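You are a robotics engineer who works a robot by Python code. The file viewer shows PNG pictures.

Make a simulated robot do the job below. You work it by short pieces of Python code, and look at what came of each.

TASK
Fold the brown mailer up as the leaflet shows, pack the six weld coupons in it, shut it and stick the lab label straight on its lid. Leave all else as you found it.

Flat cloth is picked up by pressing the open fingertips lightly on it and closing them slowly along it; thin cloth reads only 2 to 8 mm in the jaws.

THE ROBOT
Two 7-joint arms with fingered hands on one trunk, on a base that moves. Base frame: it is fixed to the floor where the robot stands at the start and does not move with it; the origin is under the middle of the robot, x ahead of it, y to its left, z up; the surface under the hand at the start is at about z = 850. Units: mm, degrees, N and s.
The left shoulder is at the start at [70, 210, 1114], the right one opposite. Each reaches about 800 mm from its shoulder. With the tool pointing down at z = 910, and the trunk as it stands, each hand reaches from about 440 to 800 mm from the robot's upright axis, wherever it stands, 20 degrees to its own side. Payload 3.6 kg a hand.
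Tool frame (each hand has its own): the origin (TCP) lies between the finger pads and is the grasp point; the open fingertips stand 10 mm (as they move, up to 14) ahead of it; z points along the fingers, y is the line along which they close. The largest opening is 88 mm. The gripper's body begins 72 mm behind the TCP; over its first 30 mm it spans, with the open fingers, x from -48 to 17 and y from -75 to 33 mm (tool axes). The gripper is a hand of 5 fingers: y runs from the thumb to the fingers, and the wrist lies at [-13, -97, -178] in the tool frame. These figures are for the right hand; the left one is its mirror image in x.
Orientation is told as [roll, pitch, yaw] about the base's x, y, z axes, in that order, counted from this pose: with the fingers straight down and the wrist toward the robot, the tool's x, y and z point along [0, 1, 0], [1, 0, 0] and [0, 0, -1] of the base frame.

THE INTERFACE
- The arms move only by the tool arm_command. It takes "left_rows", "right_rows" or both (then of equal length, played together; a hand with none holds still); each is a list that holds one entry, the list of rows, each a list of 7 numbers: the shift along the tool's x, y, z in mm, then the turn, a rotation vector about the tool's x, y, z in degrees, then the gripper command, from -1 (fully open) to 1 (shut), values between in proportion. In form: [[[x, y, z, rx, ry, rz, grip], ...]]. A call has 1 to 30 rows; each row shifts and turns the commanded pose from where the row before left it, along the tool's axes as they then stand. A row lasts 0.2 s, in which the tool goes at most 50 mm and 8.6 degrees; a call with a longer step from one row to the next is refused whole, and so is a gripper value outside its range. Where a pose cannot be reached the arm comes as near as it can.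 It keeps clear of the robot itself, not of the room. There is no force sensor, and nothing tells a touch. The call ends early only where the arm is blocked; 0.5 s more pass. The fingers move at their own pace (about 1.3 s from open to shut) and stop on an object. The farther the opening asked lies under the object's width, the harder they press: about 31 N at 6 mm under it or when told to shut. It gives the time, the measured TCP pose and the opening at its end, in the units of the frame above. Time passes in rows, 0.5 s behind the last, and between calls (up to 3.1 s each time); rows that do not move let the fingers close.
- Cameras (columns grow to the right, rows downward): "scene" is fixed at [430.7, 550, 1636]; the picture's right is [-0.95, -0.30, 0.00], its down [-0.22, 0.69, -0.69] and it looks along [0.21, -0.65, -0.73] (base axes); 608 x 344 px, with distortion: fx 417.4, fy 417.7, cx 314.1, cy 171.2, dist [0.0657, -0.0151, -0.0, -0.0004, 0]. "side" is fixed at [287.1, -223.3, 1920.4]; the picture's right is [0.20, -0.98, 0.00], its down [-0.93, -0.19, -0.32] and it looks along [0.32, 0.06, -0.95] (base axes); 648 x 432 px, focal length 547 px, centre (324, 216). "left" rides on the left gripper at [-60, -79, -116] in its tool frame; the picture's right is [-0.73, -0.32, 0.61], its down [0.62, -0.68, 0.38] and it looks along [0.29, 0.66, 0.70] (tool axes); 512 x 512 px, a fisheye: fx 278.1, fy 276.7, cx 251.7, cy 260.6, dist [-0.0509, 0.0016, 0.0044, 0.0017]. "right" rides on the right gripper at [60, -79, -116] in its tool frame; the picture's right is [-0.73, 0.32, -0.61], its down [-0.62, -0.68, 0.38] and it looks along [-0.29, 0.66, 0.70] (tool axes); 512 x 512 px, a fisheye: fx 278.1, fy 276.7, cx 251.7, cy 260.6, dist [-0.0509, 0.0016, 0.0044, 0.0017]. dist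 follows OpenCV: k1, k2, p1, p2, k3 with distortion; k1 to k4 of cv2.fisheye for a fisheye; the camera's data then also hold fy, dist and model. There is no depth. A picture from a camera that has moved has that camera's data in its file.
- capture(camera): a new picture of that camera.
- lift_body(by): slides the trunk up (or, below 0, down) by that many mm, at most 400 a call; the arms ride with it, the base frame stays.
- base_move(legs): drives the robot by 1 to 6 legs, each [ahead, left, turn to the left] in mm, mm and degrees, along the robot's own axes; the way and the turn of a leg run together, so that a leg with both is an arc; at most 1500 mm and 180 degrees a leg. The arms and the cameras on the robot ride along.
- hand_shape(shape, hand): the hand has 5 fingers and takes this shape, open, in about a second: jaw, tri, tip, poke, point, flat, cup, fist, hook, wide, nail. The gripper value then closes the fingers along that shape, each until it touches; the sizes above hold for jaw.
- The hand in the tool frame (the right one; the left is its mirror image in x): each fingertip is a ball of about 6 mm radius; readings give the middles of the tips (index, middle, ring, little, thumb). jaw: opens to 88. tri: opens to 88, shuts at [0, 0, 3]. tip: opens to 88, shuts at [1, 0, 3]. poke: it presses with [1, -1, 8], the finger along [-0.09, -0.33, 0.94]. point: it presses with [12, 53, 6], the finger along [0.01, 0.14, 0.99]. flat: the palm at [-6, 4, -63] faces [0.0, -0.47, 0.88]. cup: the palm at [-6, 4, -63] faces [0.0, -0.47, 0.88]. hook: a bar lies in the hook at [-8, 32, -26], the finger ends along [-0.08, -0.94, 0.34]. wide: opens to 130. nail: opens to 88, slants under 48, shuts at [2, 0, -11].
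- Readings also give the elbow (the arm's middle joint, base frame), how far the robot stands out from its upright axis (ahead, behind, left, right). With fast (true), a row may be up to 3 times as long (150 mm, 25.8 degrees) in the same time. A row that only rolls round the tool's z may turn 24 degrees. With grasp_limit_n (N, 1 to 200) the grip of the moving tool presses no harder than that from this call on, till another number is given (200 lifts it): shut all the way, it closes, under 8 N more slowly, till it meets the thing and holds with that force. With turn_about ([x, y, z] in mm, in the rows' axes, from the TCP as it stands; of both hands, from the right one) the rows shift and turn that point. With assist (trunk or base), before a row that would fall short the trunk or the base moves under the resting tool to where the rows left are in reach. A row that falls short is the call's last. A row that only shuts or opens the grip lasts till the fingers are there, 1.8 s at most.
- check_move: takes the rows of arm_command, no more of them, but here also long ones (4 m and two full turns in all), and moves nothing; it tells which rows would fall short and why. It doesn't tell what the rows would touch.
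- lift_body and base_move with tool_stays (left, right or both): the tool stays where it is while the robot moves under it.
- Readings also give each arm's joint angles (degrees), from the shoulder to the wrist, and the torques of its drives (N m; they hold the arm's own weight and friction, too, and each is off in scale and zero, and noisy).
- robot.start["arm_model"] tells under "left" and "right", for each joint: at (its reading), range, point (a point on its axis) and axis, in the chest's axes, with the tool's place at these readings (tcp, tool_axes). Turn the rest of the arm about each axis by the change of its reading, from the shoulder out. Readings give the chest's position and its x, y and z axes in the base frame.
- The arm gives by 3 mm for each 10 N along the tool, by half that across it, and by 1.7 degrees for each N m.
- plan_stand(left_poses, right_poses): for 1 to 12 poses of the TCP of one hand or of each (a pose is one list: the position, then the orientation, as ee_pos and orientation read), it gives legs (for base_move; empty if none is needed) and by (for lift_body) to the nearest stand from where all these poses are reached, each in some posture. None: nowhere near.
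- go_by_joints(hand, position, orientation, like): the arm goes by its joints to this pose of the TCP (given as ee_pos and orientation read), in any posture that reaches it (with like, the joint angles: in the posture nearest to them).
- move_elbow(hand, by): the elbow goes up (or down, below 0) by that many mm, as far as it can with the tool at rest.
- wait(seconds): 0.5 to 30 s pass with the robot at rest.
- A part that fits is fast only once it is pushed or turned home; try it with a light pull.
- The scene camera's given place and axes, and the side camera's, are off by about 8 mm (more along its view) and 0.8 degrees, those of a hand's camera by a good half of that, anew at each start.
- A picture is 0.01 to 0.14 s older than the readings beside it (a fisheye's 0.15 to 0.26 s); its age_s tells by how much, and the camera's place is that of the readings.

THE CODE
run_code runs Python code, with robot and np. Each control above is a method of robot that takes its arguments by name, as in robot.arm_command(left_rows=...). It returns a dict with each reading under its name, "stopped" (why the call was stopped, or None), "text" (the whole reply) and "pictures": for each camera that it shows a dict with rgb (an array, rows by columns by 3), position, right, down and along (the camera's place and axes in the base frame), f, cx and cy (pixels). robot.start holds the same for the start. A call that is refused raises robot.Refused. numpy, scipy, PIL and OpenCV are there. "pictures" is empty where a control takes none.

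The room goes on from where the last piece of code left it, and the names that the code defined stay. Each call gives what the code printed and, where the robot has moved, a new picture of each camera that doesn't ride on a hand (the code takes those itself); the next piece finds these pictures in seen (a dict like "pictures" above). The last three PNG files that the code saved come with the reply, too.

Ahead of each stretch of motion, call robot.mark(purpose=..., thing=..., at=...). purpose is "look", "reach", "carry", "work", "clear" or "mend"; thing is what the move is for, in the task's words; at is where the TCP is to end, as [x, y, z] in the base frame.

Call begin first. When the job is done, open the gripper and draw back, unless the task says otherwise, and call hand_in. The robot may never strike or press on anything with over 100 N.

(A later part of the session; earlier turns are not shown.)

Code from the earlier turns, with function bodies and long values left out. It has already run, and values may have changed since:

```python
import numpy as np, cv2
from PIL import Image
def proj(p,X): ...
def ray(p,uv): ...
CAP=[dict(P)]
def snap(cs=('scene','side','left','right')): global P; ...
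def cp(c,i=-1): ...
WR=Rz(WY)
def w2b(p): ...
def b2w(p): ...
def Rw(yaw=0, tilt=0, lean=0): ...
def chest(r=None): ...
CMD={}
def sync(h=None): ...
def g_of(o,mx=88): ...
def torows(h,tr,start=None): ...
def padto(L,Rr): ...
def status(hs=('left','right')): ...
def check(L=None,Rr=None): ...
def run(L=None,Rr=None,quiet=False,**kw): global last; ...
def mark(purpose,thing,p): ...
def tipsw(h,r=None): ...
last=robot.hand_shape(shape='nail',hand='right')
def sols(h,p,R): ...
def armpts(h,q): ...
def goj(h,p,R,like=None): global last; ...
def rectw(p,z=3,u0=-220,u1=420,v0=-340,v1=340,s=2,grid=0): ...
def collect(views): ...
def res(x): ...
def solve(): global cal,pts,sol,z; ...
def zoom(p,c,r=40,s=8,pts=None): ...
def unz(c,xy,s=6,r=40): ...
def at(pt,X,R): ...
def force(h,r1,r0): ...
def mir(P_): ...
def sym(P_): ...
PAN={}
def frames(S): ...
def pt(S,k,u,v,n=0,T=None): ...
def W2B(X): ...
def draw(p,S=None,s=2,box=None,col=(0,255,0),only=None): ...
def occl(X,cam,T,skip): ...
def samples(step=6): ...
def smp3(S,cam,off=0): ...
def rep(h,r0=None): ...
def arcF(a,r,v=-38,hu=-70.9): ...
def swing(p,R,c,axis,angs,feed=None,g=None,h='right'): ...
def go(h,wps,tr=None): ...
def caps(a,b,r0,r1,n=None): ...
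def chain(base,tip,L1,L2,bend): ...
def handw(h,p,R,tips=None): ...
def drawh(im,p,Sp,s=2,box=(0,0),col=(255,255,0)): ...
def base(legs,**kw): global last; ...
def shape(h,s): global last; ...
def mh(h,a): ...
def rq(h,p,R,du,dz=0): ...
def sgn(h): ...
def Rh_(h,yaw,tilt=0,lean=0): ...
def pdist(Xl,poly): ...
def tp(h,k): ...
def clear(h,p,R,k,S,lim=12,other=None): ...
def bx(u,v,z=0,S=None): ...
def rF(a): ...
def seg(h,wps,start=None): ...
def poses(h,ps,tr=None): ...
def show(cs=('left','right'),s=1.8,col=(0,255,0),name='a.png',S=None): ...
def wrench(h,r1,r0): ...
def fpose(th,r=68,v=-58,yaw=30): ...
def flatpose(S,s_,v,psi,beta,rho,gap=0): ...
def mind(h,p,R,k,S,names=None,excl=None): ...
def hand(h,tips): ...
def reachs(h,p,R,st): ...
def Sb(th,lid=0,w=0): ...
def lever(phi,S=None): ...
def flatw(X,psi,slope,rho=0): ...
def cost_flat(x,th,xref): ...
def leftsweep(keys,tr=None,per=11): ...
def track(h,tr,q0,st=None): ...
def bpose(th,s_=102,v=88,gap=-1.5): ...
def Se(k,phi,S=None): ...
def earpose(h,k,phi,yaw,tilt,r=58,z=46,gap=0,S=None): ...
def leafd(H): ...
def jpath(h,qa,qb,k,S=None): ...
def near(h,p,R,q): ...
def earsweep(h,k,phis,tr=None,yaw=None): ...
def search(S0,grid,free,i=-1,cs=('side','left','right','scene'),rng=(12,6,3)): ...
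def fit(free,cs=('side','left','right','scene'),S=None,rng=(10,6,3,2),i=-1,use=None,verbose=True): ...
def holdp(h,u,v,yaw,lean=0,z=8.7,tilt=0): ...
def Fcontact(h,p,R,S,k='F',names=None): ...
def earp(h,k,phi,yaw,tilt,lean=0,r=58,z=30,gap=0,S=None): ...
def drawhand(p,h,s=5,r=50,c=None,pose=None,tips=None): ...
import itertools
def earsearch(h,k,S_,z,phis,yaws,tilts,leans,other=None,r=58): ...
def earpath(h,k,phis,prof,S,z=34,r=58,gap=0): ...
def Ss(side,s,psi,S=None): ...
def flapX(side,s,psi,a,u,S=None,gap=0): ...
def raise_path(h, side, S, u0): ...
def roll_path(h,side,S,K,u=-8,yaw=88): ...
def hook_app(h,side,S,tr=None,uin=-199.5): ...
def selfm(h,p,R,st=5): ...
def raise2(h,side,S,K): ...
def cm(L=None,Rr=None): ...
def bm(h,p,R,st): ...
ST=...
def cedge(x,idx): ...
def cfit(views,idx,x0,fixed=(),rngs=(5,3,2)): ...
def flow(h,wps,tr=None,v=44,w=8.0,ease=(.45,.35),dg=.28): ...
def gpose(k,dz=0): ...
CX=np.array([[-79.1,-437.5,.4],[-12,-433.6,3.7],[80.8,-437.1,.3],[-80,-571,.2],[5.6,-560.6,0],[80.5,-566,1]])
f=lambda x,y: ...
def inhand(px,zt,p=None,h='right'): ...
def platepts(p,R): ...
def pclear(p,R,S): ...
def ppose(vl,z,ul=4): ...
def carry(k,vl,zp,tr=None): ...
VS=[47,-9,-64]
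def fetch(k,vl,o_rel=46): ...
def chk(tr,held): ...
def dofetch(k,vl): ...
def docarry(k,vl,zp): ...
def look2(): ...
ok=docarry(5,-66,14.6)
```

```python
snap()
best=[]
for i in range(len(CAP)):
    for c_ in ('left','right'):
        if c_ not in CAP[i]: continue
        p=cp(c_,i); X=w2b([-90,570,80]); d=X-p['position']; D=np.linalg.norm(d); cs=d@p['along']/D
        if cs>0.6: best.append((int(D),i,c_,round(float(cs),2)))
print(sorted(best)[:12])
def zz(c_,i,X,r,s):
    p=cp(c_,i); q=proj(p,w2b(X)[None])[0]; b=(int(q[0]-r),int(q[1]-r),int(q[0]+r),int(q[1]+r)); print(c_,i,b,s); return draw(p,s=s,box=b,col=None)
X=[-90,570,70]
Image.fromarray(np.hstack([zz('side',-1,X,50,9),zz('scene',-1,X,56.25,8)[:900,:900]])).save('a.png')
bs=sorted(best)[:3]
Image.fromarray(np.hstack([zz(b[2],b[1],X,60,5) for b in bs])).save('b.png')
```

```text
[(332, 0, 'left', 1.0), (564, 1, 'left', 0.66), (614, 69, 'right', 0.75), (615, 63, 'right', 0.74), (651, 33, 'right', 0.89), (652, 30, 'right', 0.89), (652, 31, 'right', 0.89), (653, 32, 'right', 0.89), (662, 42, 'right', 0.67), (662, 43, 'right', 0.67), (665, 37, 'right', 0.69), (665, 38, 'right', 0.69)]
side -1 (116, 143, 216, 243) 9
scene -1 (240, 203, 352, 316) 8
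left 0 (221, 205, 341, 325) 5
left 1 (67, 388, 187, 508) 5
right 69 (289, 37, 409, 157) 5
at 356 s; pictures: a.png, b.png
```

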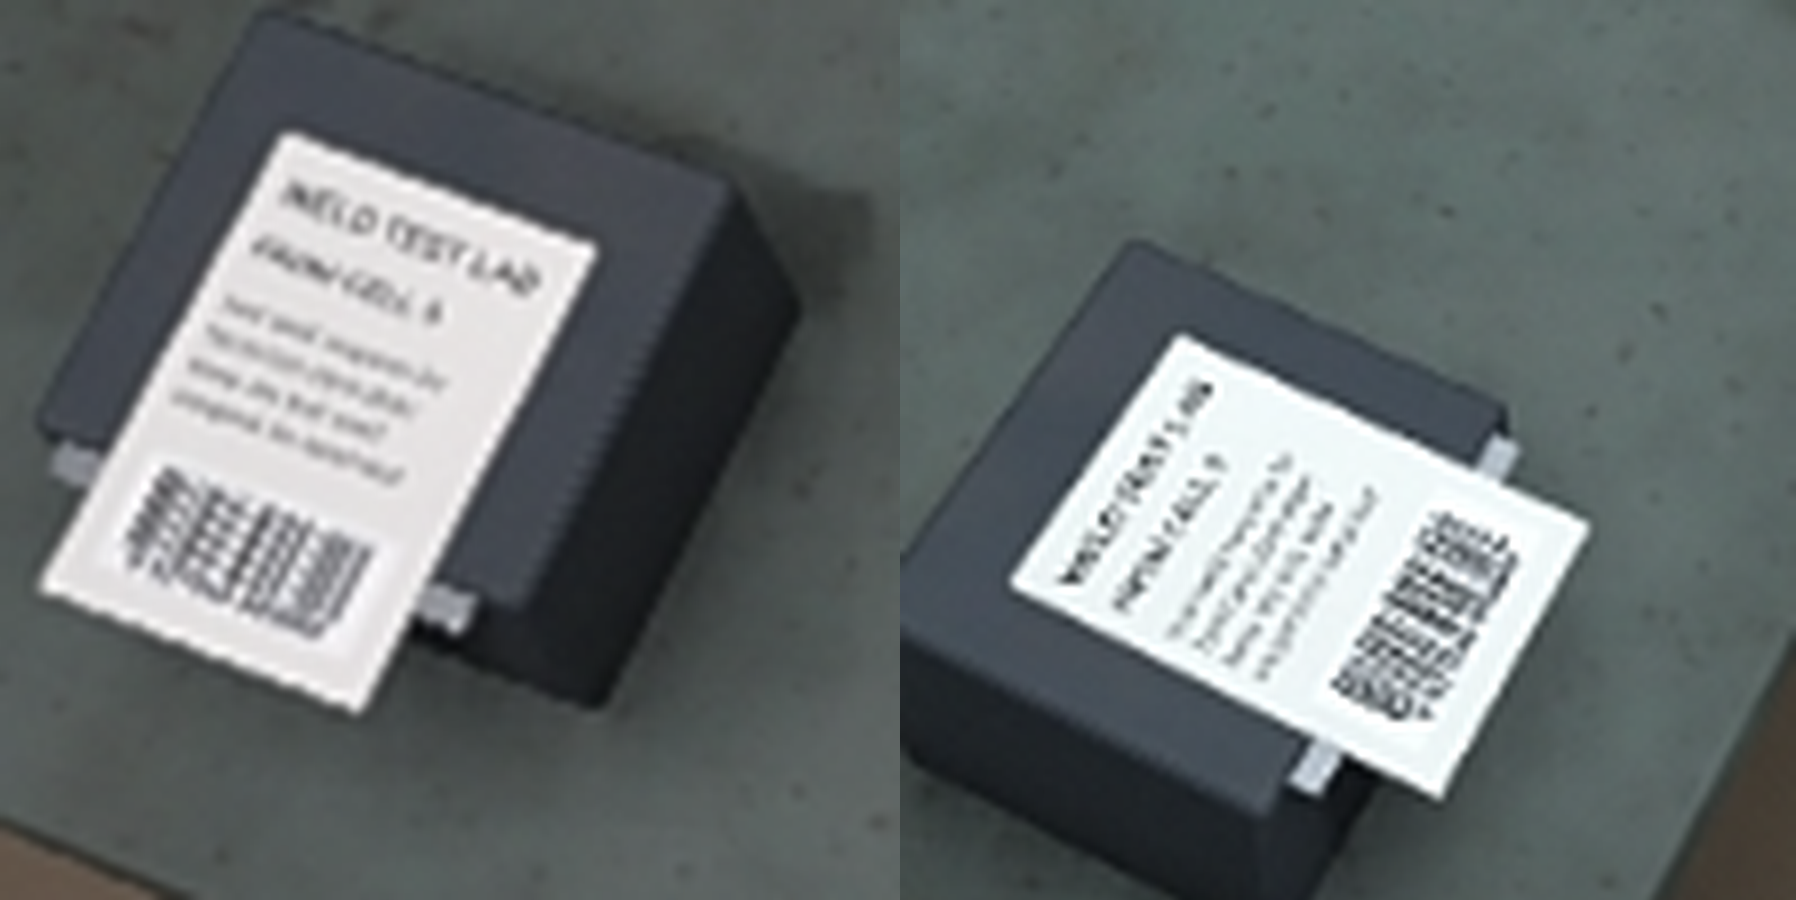

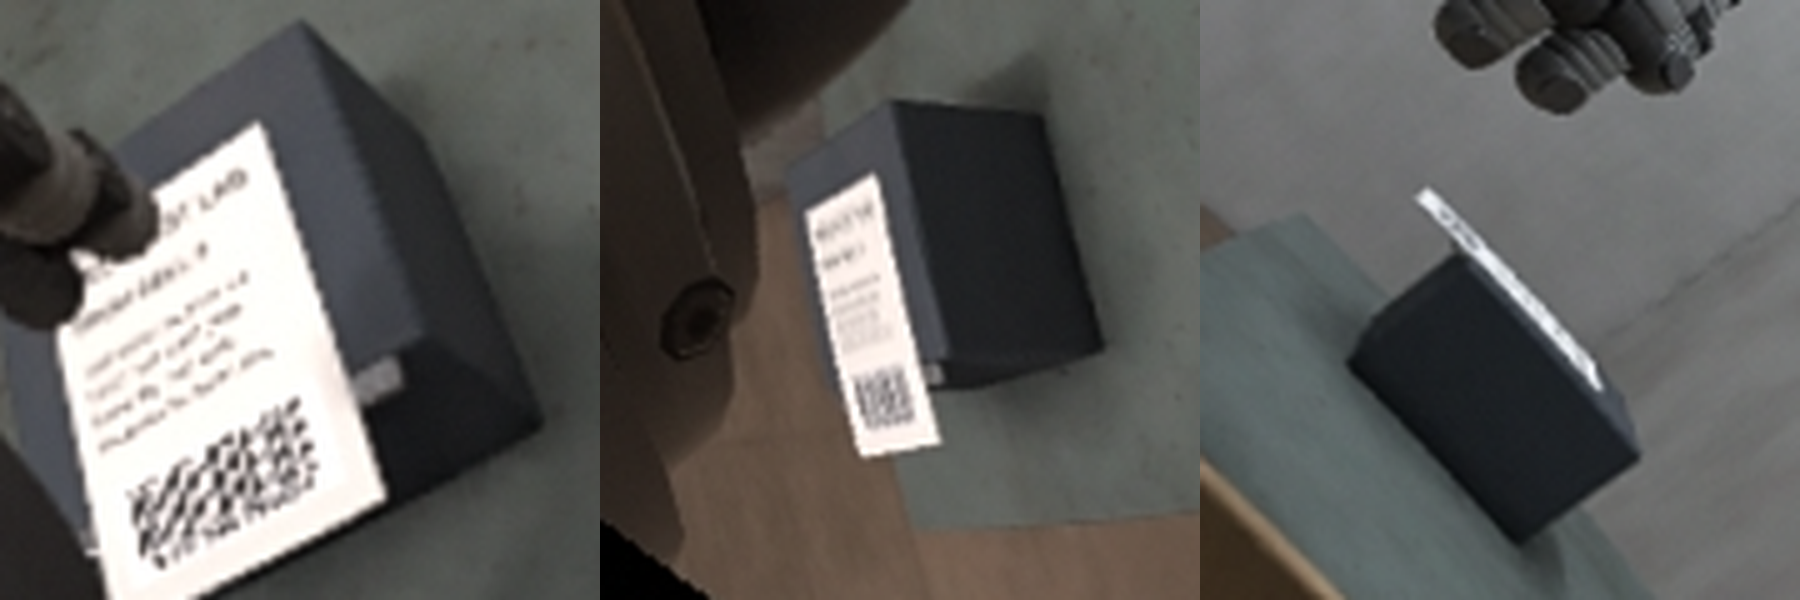

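```python
def Z(b,s,x,y,x0=0): return (b[0]+(x-x0)/s-.5,b[1]+y/s-.5)
def tri2(obs):
    A_=np.zeros((3,3)); b_=np.zeros(3); L_=[]
    for p,uv in obs:
        d=WR.T@ray(p,uv); c=b2w(p['position']); Pm=np.eye(3)-np.outer(d,d); A_+=Pm; b_+=Pm@c; L_.append((Pm,c))
    X=np.linalg.solve(A_,b_); return X,[round(float(np.linalg.norm(Pm@(X-c))),1) for Pm,c in L_]
sd,sc,l0,l1,r69=cp('side'),cp('scene'),cp('left',0),cp('left',1),cp('right',69)
fs=lambda x,y:(sd,Z((116,143),9,x,y)); fc=lambda x,y:(sc,Z((240,203),8,x,y,900)); f0=lambda x,y:(l0,Z((221,205),5,x,y)); f1=lambda x,y:(l1,Z((67,388),5,x,y,600)); f2=lambda x,y:(r69,Z((289,37),5,x,y,1200))
pts={'BL':[fs(283,128),fc(1008,583),f1(806,210)],'BR':[fs(600,243),fc(1180,332),f0(259,120),f1(876,173),f2(1603,392)],
'FL':[fs(37,588),fc(1441,801),f1(861,458),f2(1414,200)],'FR':[fs(358,718),fc(1592,524),f0(387,497),f1(942,443),f2(1427,187)],
'dFR':[fs(522,610),fc(1505,408),f0(426,335),f1(945,358)],'dBR':[fs(730,177),fc(1135,238),f0(303,18),f1(893,99),f2(1642,458)],'dFRb':[fs(600,710),f0(543,425),f1(1105,348),f2(1348,362)],
'barR':[fs(465,632),fc(1520,452),f0(404,385)],'barL':[fs(50,470),fc(1322,797)]}
LP={}
for k,o in pts.items():
    X,r=tri2(o); LP[k]=X; print(k,X.round(1),r)
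print(np.linalg.norm(LP['BL']-LP['BR']),np.linalg.norm(LP['FL']-LP['FR']),np.linalg.norm(LP['BR']-LP['FR']),np.linalg.norm(LP['BL']-LP['FL']))
Image.fromarray(draw(cp('side'),s=6,box=(190,0,420,170),col=None)).save('a.png')
Image.fromarray(draw(cp('scene'),s=6,box=(60,35,290,265),col=None)).save('b.png')
```

```text
BL [-37.1 639.8  75.8] [0.6, 0.6, 0.7]
BR [-35.8 562.8  77.3] [1.1, 0.5, 0.6, 1.4, 1.3]
FL [-151.7  637.6   71.6] [0.9, 2.0, 3.6, 4.5]
FR [-150.8  559.2   79. ] [1.8, 2.3, 0.5, 3.3, 5.0]
dFR [-116.4  540.8   73.6] [1.3, 0.7, 0.3, 1.0]
dBR [ -8.6 543.5  73.8] [1.2, 0.8, 0.2, 1.4, 1.6]
dFRb [-115.3  540.8    3.1] [0.6, 0.8, 1.2, 1.6]
barR [-124.8  549.6   72.2] [0.7, 0.0, 0.7]
barL [-128.   648.3   73.8] [0.5, 0.5]
76.9704509644288 78.6548199995699 115.09135194646878 114.68999073230279
at 356 s; pictures: a.png, b.png
```

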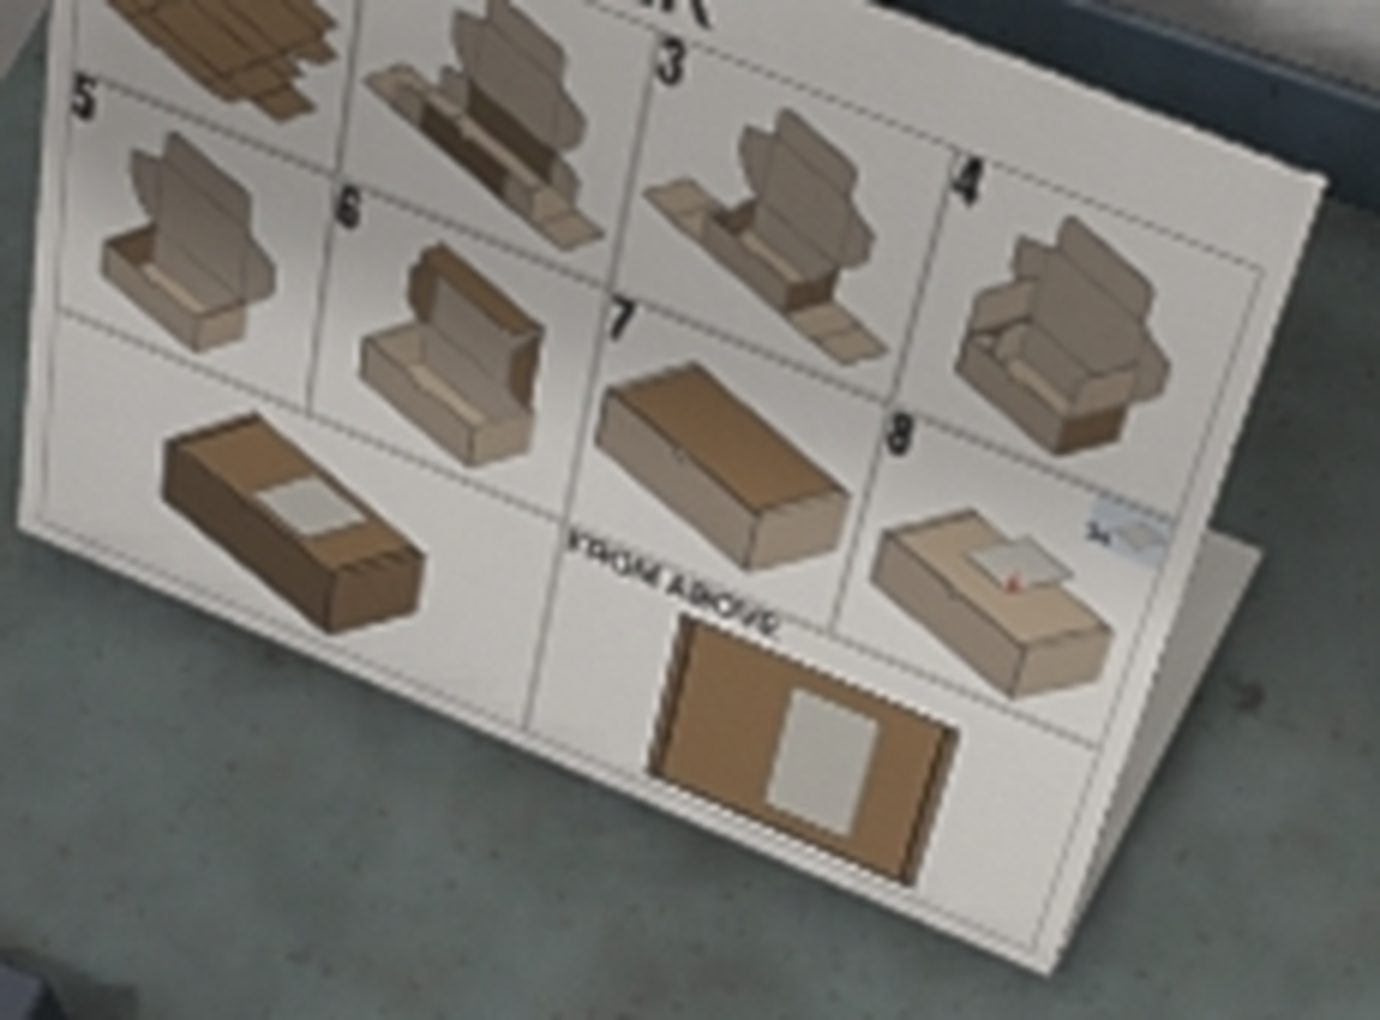

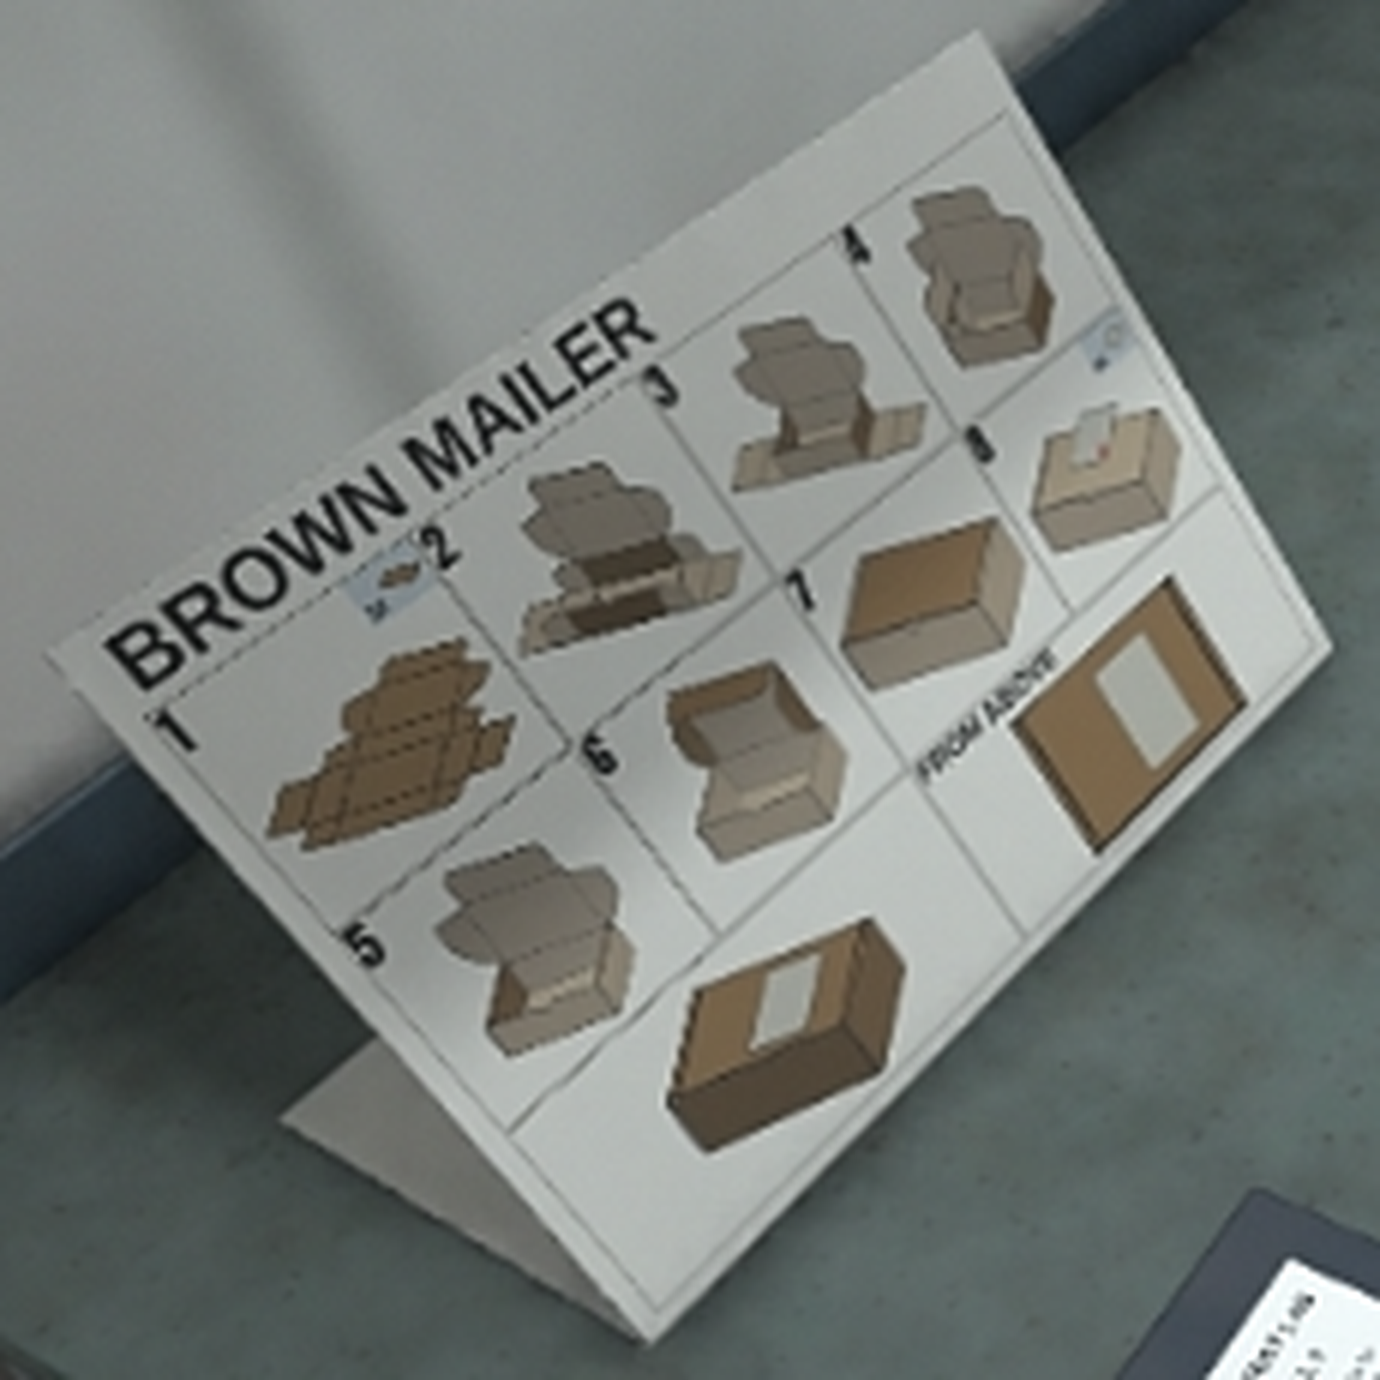

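```python
ST=fit(['u','v','yaw','B','F','lid','wL','wR','tuck'],S=ST,cs=('side','scene','left'))
print(b2w(chest()[0]))
for st_ in [(0,130,0,0),(0,170,0,0),(0,210,0,0),(-40,170,0,0),(-40,210,0,0),(0,170,0,-80),(0,170,0,60),(-40,170,0,60)]:
    o=[]
    for yw in (-15,0,15,30):
        o.append([(bm('left',np.array([-141,600,76.]),Rh_('left',yw-1.3,t),st_),bm('left',bx(-47,-19,92),Rh_('left',yw-2,t),st_)) for t in (65,85)])
    print(st_,o)
```

```text
{'u': -79.4, 'v': -8.0, 'yaw': 1.9, 'B': 87.7, 'F': 91.2, 'lid': -3.4, 'wL': 4.0, 'wR': 0.2, 'tuck': 1.7} n [227, 212, 167] med 0.37
[-592.19972498 -107.87454354  348.4       ]
(0, 130, 0, 0) [[(40, 10), (25, 8)], [(34, 23), (15, 21)], [(18, 35), (-2, 29)], [(-4, 32), (-99, 33)]]
(0, 170, 0, 0) [[(35, 7), (26, 5)], [(37, 17), (17, 16)], [(22, 30), (6, 25)], [(7, 37), (-17, 34)]]
(0, 210, 0, 0) [[(31, 1), (22, -2)], [(36, 13), (20, 10)], [(27, 25), (11, 21)], [(14, 34), (-3, 30)]]
(-40, 170, 0, 0) [[(37, 7), (26, 4)], [(39, 17), (19, 16)], [(24, 30), (5, 24)], [(6, 41), (-99, 33)]]
(-40, 210, 0, 0) [[(35, 0), (23, -6)], [(39, 13), (22, 9)], [(30, 25), (11, 19)], [(14, 35), (-6, 28)]]
(0, 170, 0, -80) [[(35, 5), (29, 8)], [(45, 15), (28, 18)], [(27, 26), (16, 29)], [(14, 25), (2, 38)]]
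(0, 170, 0, 60) [[(32, 5), (17, -2)], [(30, 17), (9, 11)], [(17, 29), (-13, 20)], [(-4, 40), (-99, 26)]]
(-40, 170, 0, 60) [[(32, 5), (18, -6)], [(33, 17), (8, 10)], [(17, 28), (-99, 20)], [(-99, 38), (-99, 23)]]
at 356 s; pictures: none, as the robot has not moved
```

```python
STAND=(0,140,0,0)
S7=dict(ST,B=90.5,lid=1.,tuck=0,wL=2,wR=0)
def TI(h,o=88): return tp(h,float(o))[0]
def touch(h,k,S,uv,o_,side=-1,op=88,gap=0):
    """index tip on panel k at uv; side -1 outer face, +1 inner; shifted till nothing penetrates"""
    T=frames(S); Rp,t=T[k]; n=Rp[:,2]*side; R=Rh_(h,*o_); tips=tp(h,float(op))
    p=at(tips[0],Rp@[uv[0],uv[1],0]+t+n*(1.25+6.2),R); H0=handw(h,np.zeros(3),R,tips); sh=0
    for it in range(4):
        d=pdist((H0[:,:3]+p+n*sh-t)@Rp,PAN[k][3])-H0[:,3]; j=d.argmin()
        if d[j]>-.3: break
        sh+=-d[j]
    cl=(H0[j,:3]+p+n*sh-t)@Rp
    return p+n*(sh+gap),R,sh,cl[:2]
def opt(h,k,Ss_,uvs,grid,side=-1,op=88,other=None,maxsh=2.5,st=None,lam=.12,minc=6):
    st=st or STAND; C=[]; G=np.array(grid,float); Rs=[Rh_(h,*g) for g in grid]; tips=tp(h,float(op))
    for S,uv in zip(Ss_,uvs):
        c=np.full(len(grid),1e4); inf={}
        T=frames(S)
        for j,g in enumerate(grid):
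            p,R,sh,cl=touch(h,k,S,uv,g,side,op)
            if sh>maxsh: continue
            H=handw(h,p,R,tips); dm=99
            for nm in PAN:
                if nm==k or nm[0]=='e': continue
                Rp,t=T[nm]; dm=min(dm,(pdist((H[:,:3]-t)@Rp,PAN[nm][3])-H[:,3]).min())
                if dm<minc: break
            if dm<minc: continue
            if other is not None:
                dm=min(dm,(np.linalg.norm(H[::2,None,:3]-other[None,::2,:3],axis=-1)-H[::2,None,3]-other[None,::2,3]).min()-8)
                if dm<minc: continue
            m=bm(h,p,R,st)
            if m<6: continue
            c[j]=sh*1.5-min(dm,16)*.6-min(m,25)*.6; inf[j]=(round(float(sh),1),int(dm),m)
        C.append((c,inf))
    D=np.degrees(np.arccos(np.clip((np.einsum('aij,bij->ab',np.array(Rs),np.array(Rs))-1)/2,-1,1)))
    acc=C[0][0].copy(); bk=[]
    for c,_ in C[1:]:
        M=acc[:,None]+lam*D+.01*D**2; bk.append(M.argmin(0)); acc=M.min(0)+c
    j=acc.argmin(); path=[j]
    for b in bk[::-1]: j=b[j]; path.append(j)
    path=path[::-1]
    return [(grid[j],C[i][1].get(j),len(C[i][1])) for i,j in enumerate(path)]
import time; t0=time.time()
# support by the left hand: must be clear for tuck 0..105
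gS=list(itertools.product((30,45,60,75),(55,70,85),(-30,-15,0,15)))
res=[]
for g in gS:
    S_=dict(S7,tuck=108); p,R,sh,cl=touch('left','lid',S_,(154.5+120,30),g,+1)
    d=mind('left',p,R,88.,S_); d.pop('lid'); k=min(d,key=d.get)
    res.append((g,round(float(sh),1),cl.round(0).tolist(),k,int(d[k]),bm('left',p,R,STAND)))
for r in res:
    if r[4]>2 and r[5]>8: print(r)
print(time.time()-t0)
```

```text
0.5514497756958008
at 356 s; pictures: none, as the robot has not moved
```

```python
for r in res: print(r)
```

```text
((30, 55, -30), 3.0, [279.0, 43.0], 'tuck', -8, 29)
((30, 55, -15), 8.3, [280.0, 56.0], 'tuck', -7, 25)
((30, 55, 0), 14.0, [276.0, 54.0], 'tuck', -9, 26)
((30, 55, 15), 18.7, [272.0, 51.0], 'tuck', -10, 30)
((30, 70, -30), 2.2, [277.0, 44.0], 'tuck', -8, 34)
((30, 70, -15), 7.1, [278.0, 57.0], 'tuck', -6, 36)
((30, 70, 0), 13.5, [276.0, 55.0], 'tuck', -7, 36)
((30, 70, 15), 18.8, [273.0, 51.0], 'tuck', -6, 39)
((30, 85, -30), 1.6, [276.0, 44.0], 'F', -18, 29)
((30, 85, -15), 6.2, [276.0, 57.0], 'F', -20, 38)
((30, 85, 0), 13.2, [275.0, 55.0], 'sL', -21, 31)
((30, 85, 15), 19.0, [275.0, 51.0], 'F', -2, 23)
((45, 55, -30), 8.8, [284.0, 55.0], 'tuck', -7, 26)
((45, 55, -15), 14.8, [280.0, 53.0], 'tuck', -8, 27)
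((45, 55, 0), 19.8, [276.0, 50.0], 'tuck', -11, 31)
((45, 55, 15), 28.2, [277.0, 65.0], 'tuck', -8, 38)
((45, 70, -30), 7.3, [281.0, 56.0], 'tuck', -7, 37)
((45, 70, -15), 13.8, [278.0, 54.0], 'tuck', -6, 37)
((45, 70, 0), 19.2, [276.0, 50.0], 'tuck', -6, 40)
((45, 70, 15), 27.8, [275.0, 65.0], 'tuck', -6, 37)
((45, 85, -30), 6.2, [277.0, 57.0], 'F', -22, 39)
((45, 85, -15), 13.2, [276.0, 55.0], 'sL', -19, 31)
((45, 85, 0), 19.0, [275.0, 51.0], 'F', -3, 23)
((45, 85, 15), 27.6, [273.0, 65.0], 'sL', -10, 27)
((60, 55, -30), 15.0, [284.0, 52.0], 'tuck', -8, 29)
((60, 55, -15), 20.3, [280.0, 49.0], 'tuck', -11, 33)
((60, 55, 0), 29.1, [283.0, 63.0], 'tuck', -9, 40)
((60, 55, 15), 32.5, [285.0, 83.0], 'tuck', -10, 39)
((60, 70, -30), 13.9, [280.0, 54.0], 'tuck', -5, 39)
((60, 70, -15), 19.6, [278.0, 50.0], 'tuck', -6, 41)
((60, 70, 0), 28.2, [279.0, 65.0], 'tuck', -7, 38)
((60, 70, 15), 32.6, [278.0, 80.0], 'tuck', -5, 31)
((60, 85, -30), 13.2, [277.0, 55.0], 'sL', -17, 30)
((60, 85, -15), 19.0, [276.0, 50.0], 'F', -5, 24)
((60, 85, 0), 27.7, [274.0, 65.0], 'sL', -9, 27)
((60, 85, 15), 35.8, [273.0, 57.0], 'tuck', 2, 18)
((75, 55, -30), 20.1, [284.0, 47.0], 'tuck', -12, 37)
((75, 55, -15), 29.1, [289.0, 61.0], 'tuck', -10, 43)
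((75, 55, 0), 34.7, [292.0, 71.0], 'tuck', -10, 37)
((75, 55, 15), 46.3, [280.0, 103.0], 'tuck', -9, 23)
((75, 70, -30), 19.5, [280.0, 49.0], 'tuck', -5, 35)
((75, 70, -15), 28.2, [282.0, 64.0], 'tuck', -6, 38)
((75, 70, 0), 33.7, [284.0, 70.0], 'tuck', -6, 28)
((75, 70, 15), 45.9, [264.0, 103.0], 'tuck', -6, 16)
((75, 85, -30), 19.0, [276.0, 50.0], 'F', -7, 24)
((75, 85, -15), 27.7, [275.0, 65.0], 'sL', -8, 27)
((75, 85, 0), 35.9, [274.0, 57.0], 'tuck', 2, 18)
((75, 85, 15), 46.8, [245.0, 103.0], 'wL', 0, 5)
at 356 s; pictures: none, as the robot has not moved
```

```python
def suplist(h,d,v,S_,grid):
    out=[]
    for g in grid:
        p,R,sh,cl=touch(h,'lid',S_,(154.5+d,v),g,+1)
        dd=mind(h,p,R,88.,S_); dd.pop('lid'); k=min(dd,key=dd.get); m=bm(h,p,R,STAND)
        if sh<7 and m>8: out.append((int(dd[k]),k,g,round(float(sh),1),cl.round(0).tolist(),m))
    return sorted(out,reverse=True)[:6]
gS=list(itertools.product((10,20,30,40),(50,60,70,78),(-40,-30,-15,0)))
print(*suplist('left',120,-26,dict(S7,tuck=75),gS),sep='\n'); print()
print(*suplist('left',98,-26,dict(S7,tuck=108,wR=146),gS),sep='\n'); print()
print(*suplist('right',92,26,dict(S7,tuck=72,wR=95,wL=146),gS),sep='\n')
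```

```text
(19, 'tuck', (10, 70, 0), 4.3, [276.0, 2.0], 31)
(18, 'tuck', (10, 70, -15), 0.8, [276.0, -12.0], 22)
(16, 'tuck', (20, 70, -15), 3.2, [276.0, -12.0], 30)
(14, 'tuck', (40, 70, -30), 5.0, [281.0, 1.0], 34)
(13, 'tuck', (10, 60, 0), 4.6, [276.0, 2.0], 28)
(13, 'F', (30, 70, -30), 2.2, [277.0, -12.0], 28)

(8, 'F', (20, 70, -15), 3.2, [254.0, -12.0], 29)
(7, 'F', (10, 70, 0), 4.3, [254.0, 2.0], 31)
(6, 'tuck', (10, 60, 0), 4.6, [254.0, 2.0], 30)
(5, 'F', (30, 70, -30), 2.2, [255.0, -12.0], 27)
(4, 'tuck', (20, 60, -15), 3.5, [255.0, -13.0], 28)
(4, 'F', (10, 70, -15), 0.8, [254.0, -12.0], 22)

(18, 'wL', (30, 60, -15), 6.0, [252.0, -1.0], 31)
(16, 'wL', (10, 60, 0), 3.3, [247.0, 12.0], 32)
(16, 'wL', (10, 50, 0), 3.4, [247.0, 12.0], 26)
(15, 'wL', (40, 60, -30), 4.2, [255.0, -0.0], 32)
(14, 'wL', (40, 50, -30), 5.6, [257.0, 1.0], 26)
(13, 'wL', (20, 60, -15), 2.6, [249.0, 12.0], 32)
at 356 s; pictures: none, as the robot has not moved
```

```python
t0=time.time()
SL1=touch('left','lid',S7,(154.5+120,-24),(18,68,-15),+1)[:2]; SL2=touch('left','lid',S7,(154.5+102,-24),(18,68,-15),+1)[:2]
SR2=touch('right','lid',S7,(154.5+94,26),(22,60,-15),+1)[:2]
HS1=handw('left',*SL1,tp('left',88.)); HS2=handw('left',*SL2,tp('left',88.)); HS3=handw('right',*SR2,tp('right',88.))
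phT=[0,25,50,75,104]
gT=list(itertools.product((55,65,75,85),(10,20,30,40,50),(-10,0,10,20,30)))
oT=opt('right','tuck',[dict(S7,tuck=a) for a in phT],[(305.2+55,-42)]*5,gT,other=HS2); print(*oT,sep='\n'); print(time.time()-t0)
phW=[0,35,70,105,146]
gW=list(itertools.product((30,40,50,60,70,80),(15,30,45,60),(-15,0,15,30)))
oWR=opt('right','wR',[dict(S7,tuck=68,wR=a) for a in phW],[(154.5+88,-(107+55))]*5,gW,other=HS2); print(*oWR,sep='\n'); print(time.time()-t0)
oWL=opt('left','wL',[dict(S7,tuck=68,wR=95,wL=a) for a in phW],[(154.5+88,(107+55))]*5,gW,other=HS3); print(*oWL,sep='\n'); print(time.time()-t0)
```

```text
((55, 10, 10), (0.0, 48, 31), 26)
((55, 10, 10), (0.0, 43, 33), 77)
((55, 10, 0), (0.0, 38, 36), 85)
((55, 10, 0), (0.0, 29, 32), 77)
((55, 10, -10), (1.6, 20, 24), 20)
4.9777514934539795
((40, 15, 30), (0.0, 49, 26), 7)
((30, 15, 30), (0.0, 48, 41), 41)
((30, 15, 30), (0.0, 46, 37), 74)
((30, 15, 30), (0.0, 34, 33), 77)
((30, 15, 30), (1.6, 9, 35), 17)
9.268044233322144
((30, 15, 30), (0.7, 49, 46), 14)
((30, 15, 30), (0.0, 48, 37), 52)
((30, 15, 30), (0.0, 45, 30), 82)
((30, 15, 30), (0.0, 32, 28), 74)
((30, 15, 15), (1.6, 9, 25), 10)
13.199975490570068
at 356 s; pictures: none, as the robot has not moved
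```

```python
T0=touch('right','tuck',ST,(305.2+55,-42),(55,10,10),-1,gap=7)[:2]; print(T0[0],SL1[0])
pe,Re=CMD['right']
pre=(T0[0]+[-25,-140,58],T0[1])
Rr=go('right',[dict(g=g_of(43),n=1)])
Rr=flow('right',[(pe+[-1,2,55],Re),(pe+[-8,-6,105],Rw(86)),(np.array([-80,-170,230.]),Rw(68,6,5),g_of(75)),pre+(-1,)],Rr)
L=go('left',[dict(n=5)]); L=flow('left',[(np.array([-165,40,165.]),Rh_('left',30,52,-12))],L)
L,Rr=padto(L,Rr)
for x,y in zip(L,Rr):
    a=clear('left',x[0],x[1],88.,ST,lim=12,other=handw('right',y[0],y[1],tp('right',88.))); b=clear('right',y[0],y[1],float((1-y[2])*44),ST,lim=7)
    if a or b: print(a,b)
for dv in (0,50,100,140): print(clear('right',pre[0]+[0,dv,0],pre[1],88.,ST,lim=30),clear('left',L[-1][0]+[0,dv,0],L[-1][1],88.,ST,lim=30))
txt=cm(L,Rr); print(len(L),txt)
```

```text
[ 13.63579873 -88.83768555 275.12269302] [-34.85373482 -19.20902088 154.41449057]
{} {'floor': (3, (0, -28, 2)), 'iR': (6, (1, -25, -42)), 'table': 5}
{} {'iR': (7, (1, -25, -42))}
{} {}
{} {}
{} {}
{} {}
14 left hand would fall short: row 12, 13, 14 (row 12: joint 4 at its end (1 is at the shoulder); short by 22.0 mm and 7.0 degrees; the last pose is in reach with the trunk moved by 50.0 mm; with assist the robot looks for a place fr
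at 358 s; pictures: scene, side
```

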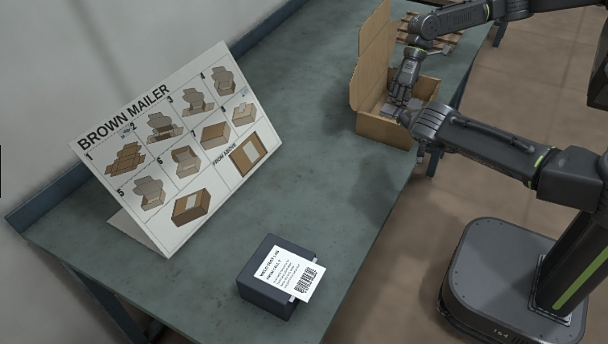

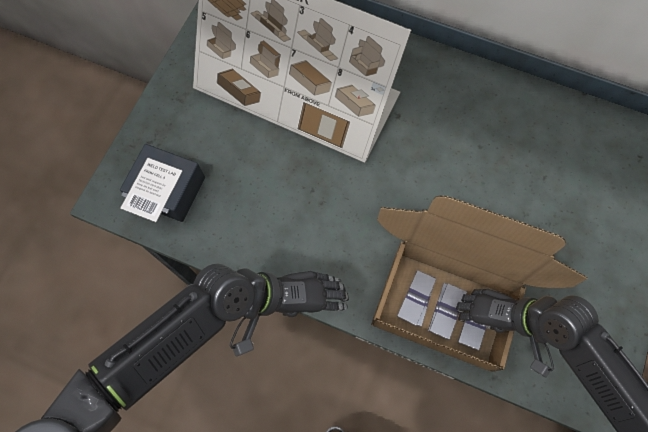

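```python
def shift(tr,d): return [(x[0]+d,x[1],x[2]) for x in tr]
def cml(L=None,Rr=None):
    if L and Rr: L,Rr=padto(L,Rr)
    kw={}
    for h,tr in (('left',L),('right',Rr)):
        if tr:
            k=int(np.ceil(len(tr)/30)); t2=tr[k-1::k]
            if len(tr)%k: t2=t2+[tr[-1]]
            kw[h+'_rows']=[torows(h,t2[:30])]
    return [l[:260] for l in robot.check_move(**kw)['text'].split('\n') if 'fingertips' not in l]
D=np.array([0,-140,0.])
for pre_l in [(np.array([-110,30,160.]),Rh_('left',35,40,-12)),(np.array([-110,30,160.]),Rh_('left',30,15,-12)),(np.array([-100,40,160.]),Rh_('left',45,45,-12))]:
    L1=flow('left',[pre_l]); L2=flow('left',[(SL1[0]+[-45,25,0]+D,Rh_('left',20,62,-15)),(SL1[0]+D,SL1[1])],L1)
    print(len(L1),len(L2),cml(L2),[(t[0][3:],t[1]) if t else None for t in track('left',L2,last['left_joint angles'])][::3])
```

```text
8 15 ['left hand would fall short: row 12, 13, 14, 15 (row 12: the arm would meet the other arm; short by 6.0 mm and 1.0 degrees; the last pose is in reach with the trunk moved by 100.0 mm; with assist the robot looks for a place from which the rows are in reach)'] [([119, 124, -40, -54], 25), ([132, 65, -21, 4], 11), ([137, 22, -44, 16], 6), ([136, -3, -47, 10], 8), ([111, -71, -31, 51], 18)]
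7 16 ['left hand would fall short: row 13, 14, 15, 16 (row 13: the arm would meet the other arm; short by 13.0 mm and 4.0 degrees; the last pose is in reach with the trunk moved by 100.0 mm; with assist the robot looks for a place from which the rows are in reach)'] [([120, 120, -41, -49], 24), ([133, 59, -54, 13], 10), ([134, 32, -74, 38], 7), ([136, -2, -73, 68], 7), ([122, -48, -61, 57], 19), ([99, -70, -58, 78], 23)]
7 14 ['left hand would fall short: row 12, 13, 14 (row 12: the arm would meet the other arm; short by 42.0 mm and 8.0 degrees; the last pose is in reach with the trunk moved by 100.0 mm; with assist the robot looks for a place from which the rows are in reach)'] [([119, 125, -40, -55], 25), ([128, 77, -14, -11], 15), ([130, 42, -29, -2], 14), ([130, -2, -36, -8], 13), ([103, -79, -35, 64], 19)]
at 361 s; pictures: scene, side
```

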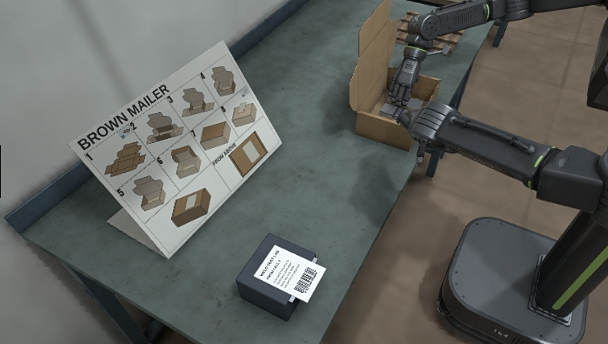

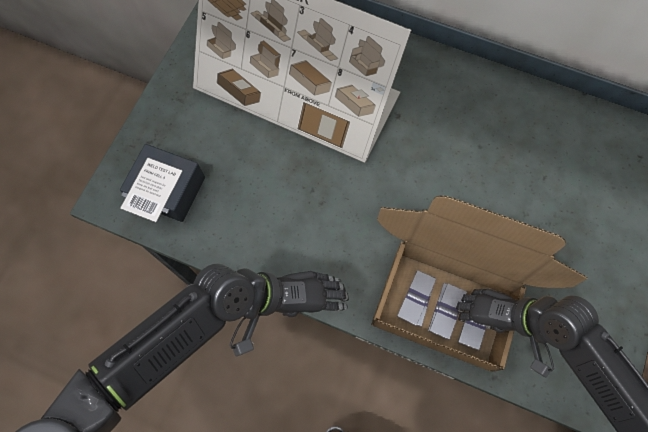

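```python
pre_l=(np.array([-110,30,160.]),Rh_('left',35,36,-12))
L=go('left',[dict(n=6)]); L=flow('left',[pre_l],L); L,Rr=padto(L,Rr)
for x,y in zip(L,Rr):
    a=clear('left',x[0],x[1],88.,ST,lim=12,other=handw('right',y[0],y[1],tp('right',88.)))
    if a: print(a)
for dv in (0,70,140): print(clear('left',L[-1][0]+[0,dv,0],L[-1][1],88.,ST,lim=20))
def tuckrows(S0,S1,phs,tr=None,D=np.zeros(3)):
    ps=[]
    for a in phs:
        p,R,_,_=touch('right','tuck',dict(S1,tuck=a),(305.2+55,-42),(55,10,np.interp(a,[0,30,104],[10,10,-10])),-1); ps.append((p+D,R))
    return poses('right',ps,tr)
L2=flow('left',[(SL1[0]+[-45,25,0]+D,Rh_('left',20,62,-15)),(SL1[0]+D,SL1[1])],L)
R2=flow('right',[(T0[0]+D+[0,0,25],T0[1]),(T0[0]+D,T0[1])],Rr); L2,R2=padto(L2,R2); R2=tuckrows(ST,S7,[0,25,50,75,104],R2,D)
t1=cml(L,Rr); t2=cml(L2,R2); print(t1,t2)
if t1[0].startswith('every') and t2[0].startswith('every'):
    mark('clear','weld coupon 6',pre[0])
    run(L,Rr)
    mark('reach','brown mailer: tuck flap',pre[0]+[0,140,0])
    base([[0,140,0]]); sync()
    snap(); ST=fit(['u','v','yaw','B','F','lid','wL','wR','tuck'],S=ST); show()
```

```text
{}
{}
{}
['every row is in reach'] ['every row is in reach']
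left p [-112.    32.5  159.1] err [-2.   2.5 -0.9] rot err [ 0.  -0.3 -0.1] open 81.4 q [35, 65, -54, 139, 3, -45, 56]
right p [ -10.6 -228.2  334.5] err [0.7 0.7 1.4] rot err [-0.2 -0.2 -0.1] open 82.4 q [93, 41, -67, 80, 108, -71, -12]
None chest [-590.9   32.6  346.1] turn -0.1
left p [-113.2  172.8  159.3] err [-2.2  2.  -0.7] rot err [-0.  -0.2 -0. ] open 81.4 q [35, 65, -54, 139, 3, -45, 56]
right p [-10.2 -87.9 334.6] err [2.6 0.3 1.5] rot err [-0.2 -0.1 -0.2] open 82.4 q [93, 41, -67, 80, 108, -71, -12]
{'u': -78.2, 'v': -7.8, 'yaw': 2.0, 'B': 87.7, 'F': 90.3, 'lid': -3.1, 'wL': 4.4, 'wR': 0.8, 'tuck': 1.3} n [220, 220, 232, 199] med 0.36
at 369 s; pictures: scene, side, a.png
```

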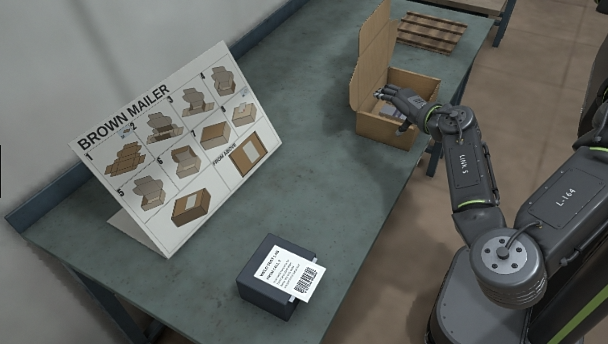

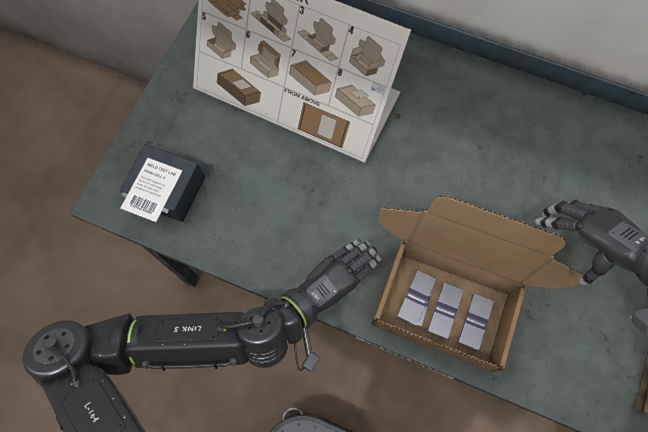

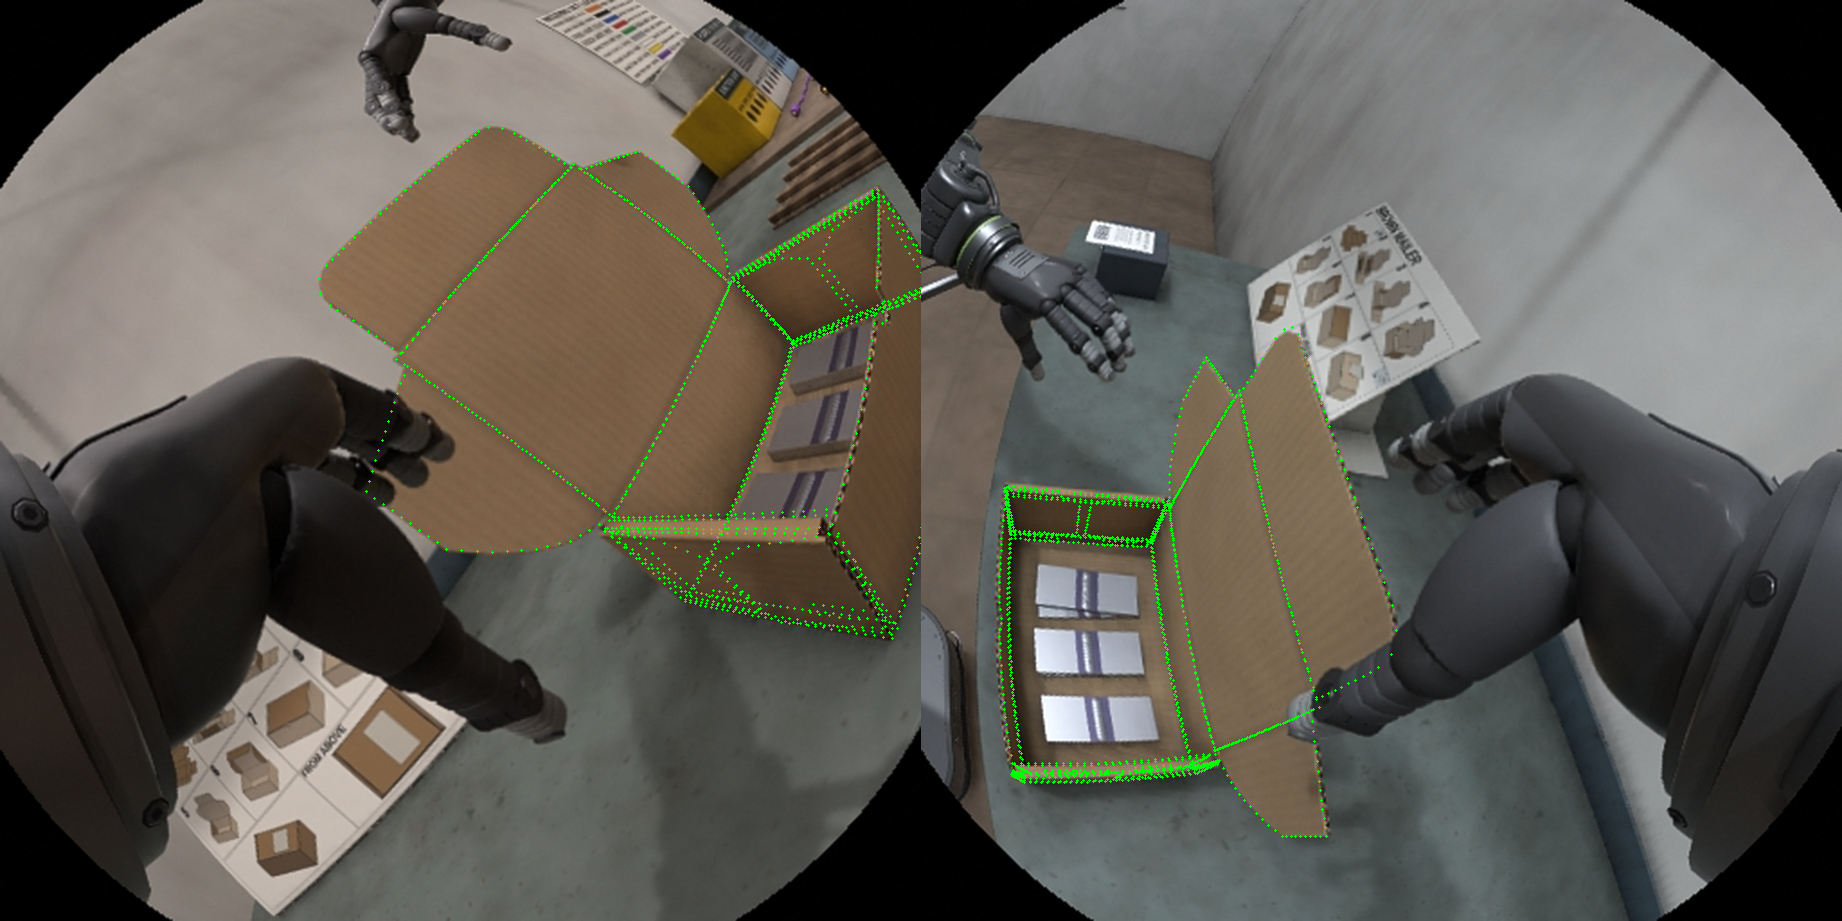

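```python
STAND=(0,0,0,0)
S7=dict(ST,B=90.3,lid=0.5,tuck=0)
SL1=touch('left','lid',S7,(154.5+120,-24),(18,68,-15),+1)[:2]; SL2=touch('left','lid',S7,(154.5+102,-24),(18,68,-15),+1)[:2]
T0=touch('right','tuck',ST,(305.2+55,-42),(55,10,10),-1,gap=6)[:2]
L=flow('left',[(SL1[0]+[-50,70,8],Rh_('left',24,56,-14)),(SL1[0]+[-20,10,1],SL1[1]),SL1],ease=(.4,.25)); nL=len(L)
Rr=go('right',[dict(n=nL-4)]); Rr=flow('right',[(T0[0]+[0,0,28],T0[1]),T0],Rr); L,Rr=padto(L,Rr); n0=len(L)
phs=[-8,2,12,24,37,50,63,76,89,100,100]
Rr=tuckrows(ST,dict(S7,lid=1.5),phs,Rr)
L=go('left',[dict(n=7),dict(p=SL2[0],n=3)],L)
W0=touch('right','wR',dict(ST,B=89,lid=-1),(154.5+88,-162),(34,15,30),-1,gap=9)[:2]
pe,Re=Rr[-1][:2]; n1=len(Rr)
Rr=flow('right',[(pe+[4,-22,34],Rh_('right',52,11,-2)),(pe+[22,-92,34],Rh_('right',45,13,12)),(W0[0]+[-8,-42,34],Rh_('right',37,15,26)),(W0[0]+[0,-24,6],W0[1]),W0],Rr)
L,Rr=padto(L,Rr)
for j,(x,y) in enumerate(zip(L,Rr)):
    S_=ST if j<n0 else (dict(S7,lid=1.5,tuck=phs[j-n0]) if j<n1 else dict(ST,B=89,lid=-1,tuck=64))
    a=clear('left',x[0],x[1],88.,S_,lim=7,other=handw('right',y[0],y[1],tp('right',88.))); b=clear('right',y[0],y[1],88.,S_,lim=7)
    print(j,{k:(v[0] if isinstance(v,tuple) else v) for k,v in a.items()},{k:(v[0] if isinstance(v,tuple) else v) for k,v in b.items()},end=' | ')
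print(len(L),cml(L,Rr))
```

```text
0 {} {} | 1 {} {} | 2 {} {} | 3 {} {} | 4 {} {} | 5 {} {} | 6 {} {'tuck': 7} | 7 {} {'tuck': 6} | 8 {'lid': -2} {'tuck': 0} | 9 {'lid': -2} {'tuck': 0} | 10 {'lid': -2} {'tuck': 0} | 11 {'lid': -2} {'tuck': 0} | 12 {'lid': -2} {'tuck': 0} | 13 {'lid': -2} {'tuck': 0} | 14 {'lid': -2} {'tuck': 0} | 15 {'lid': -2} {'tuck': 0} | 16 {'lid': -2, 'other': 29} {'tuck': 0} | 17 {'lid': -2, 'other': 27} {'tuck': 0} | 18 {'lid': -2, 'other': 27} {'tuck': 0} | 19 {'lid': 7} {'tuck': -6} | 20 {'lid': 7} {'tuck': -6} | 21 {'lid': 7} {'tuck': 3} | 22 {'lid': 7} {} | 23 {'lid': 7} {} | 24 {'lid': 7} {} | 25 {'lid': 7} {} | 26 {'lid': 7} {} | 27 {'lid': 7} {} | 28 ['every row is in reach']
at 371 s; pictures: scene, side
```

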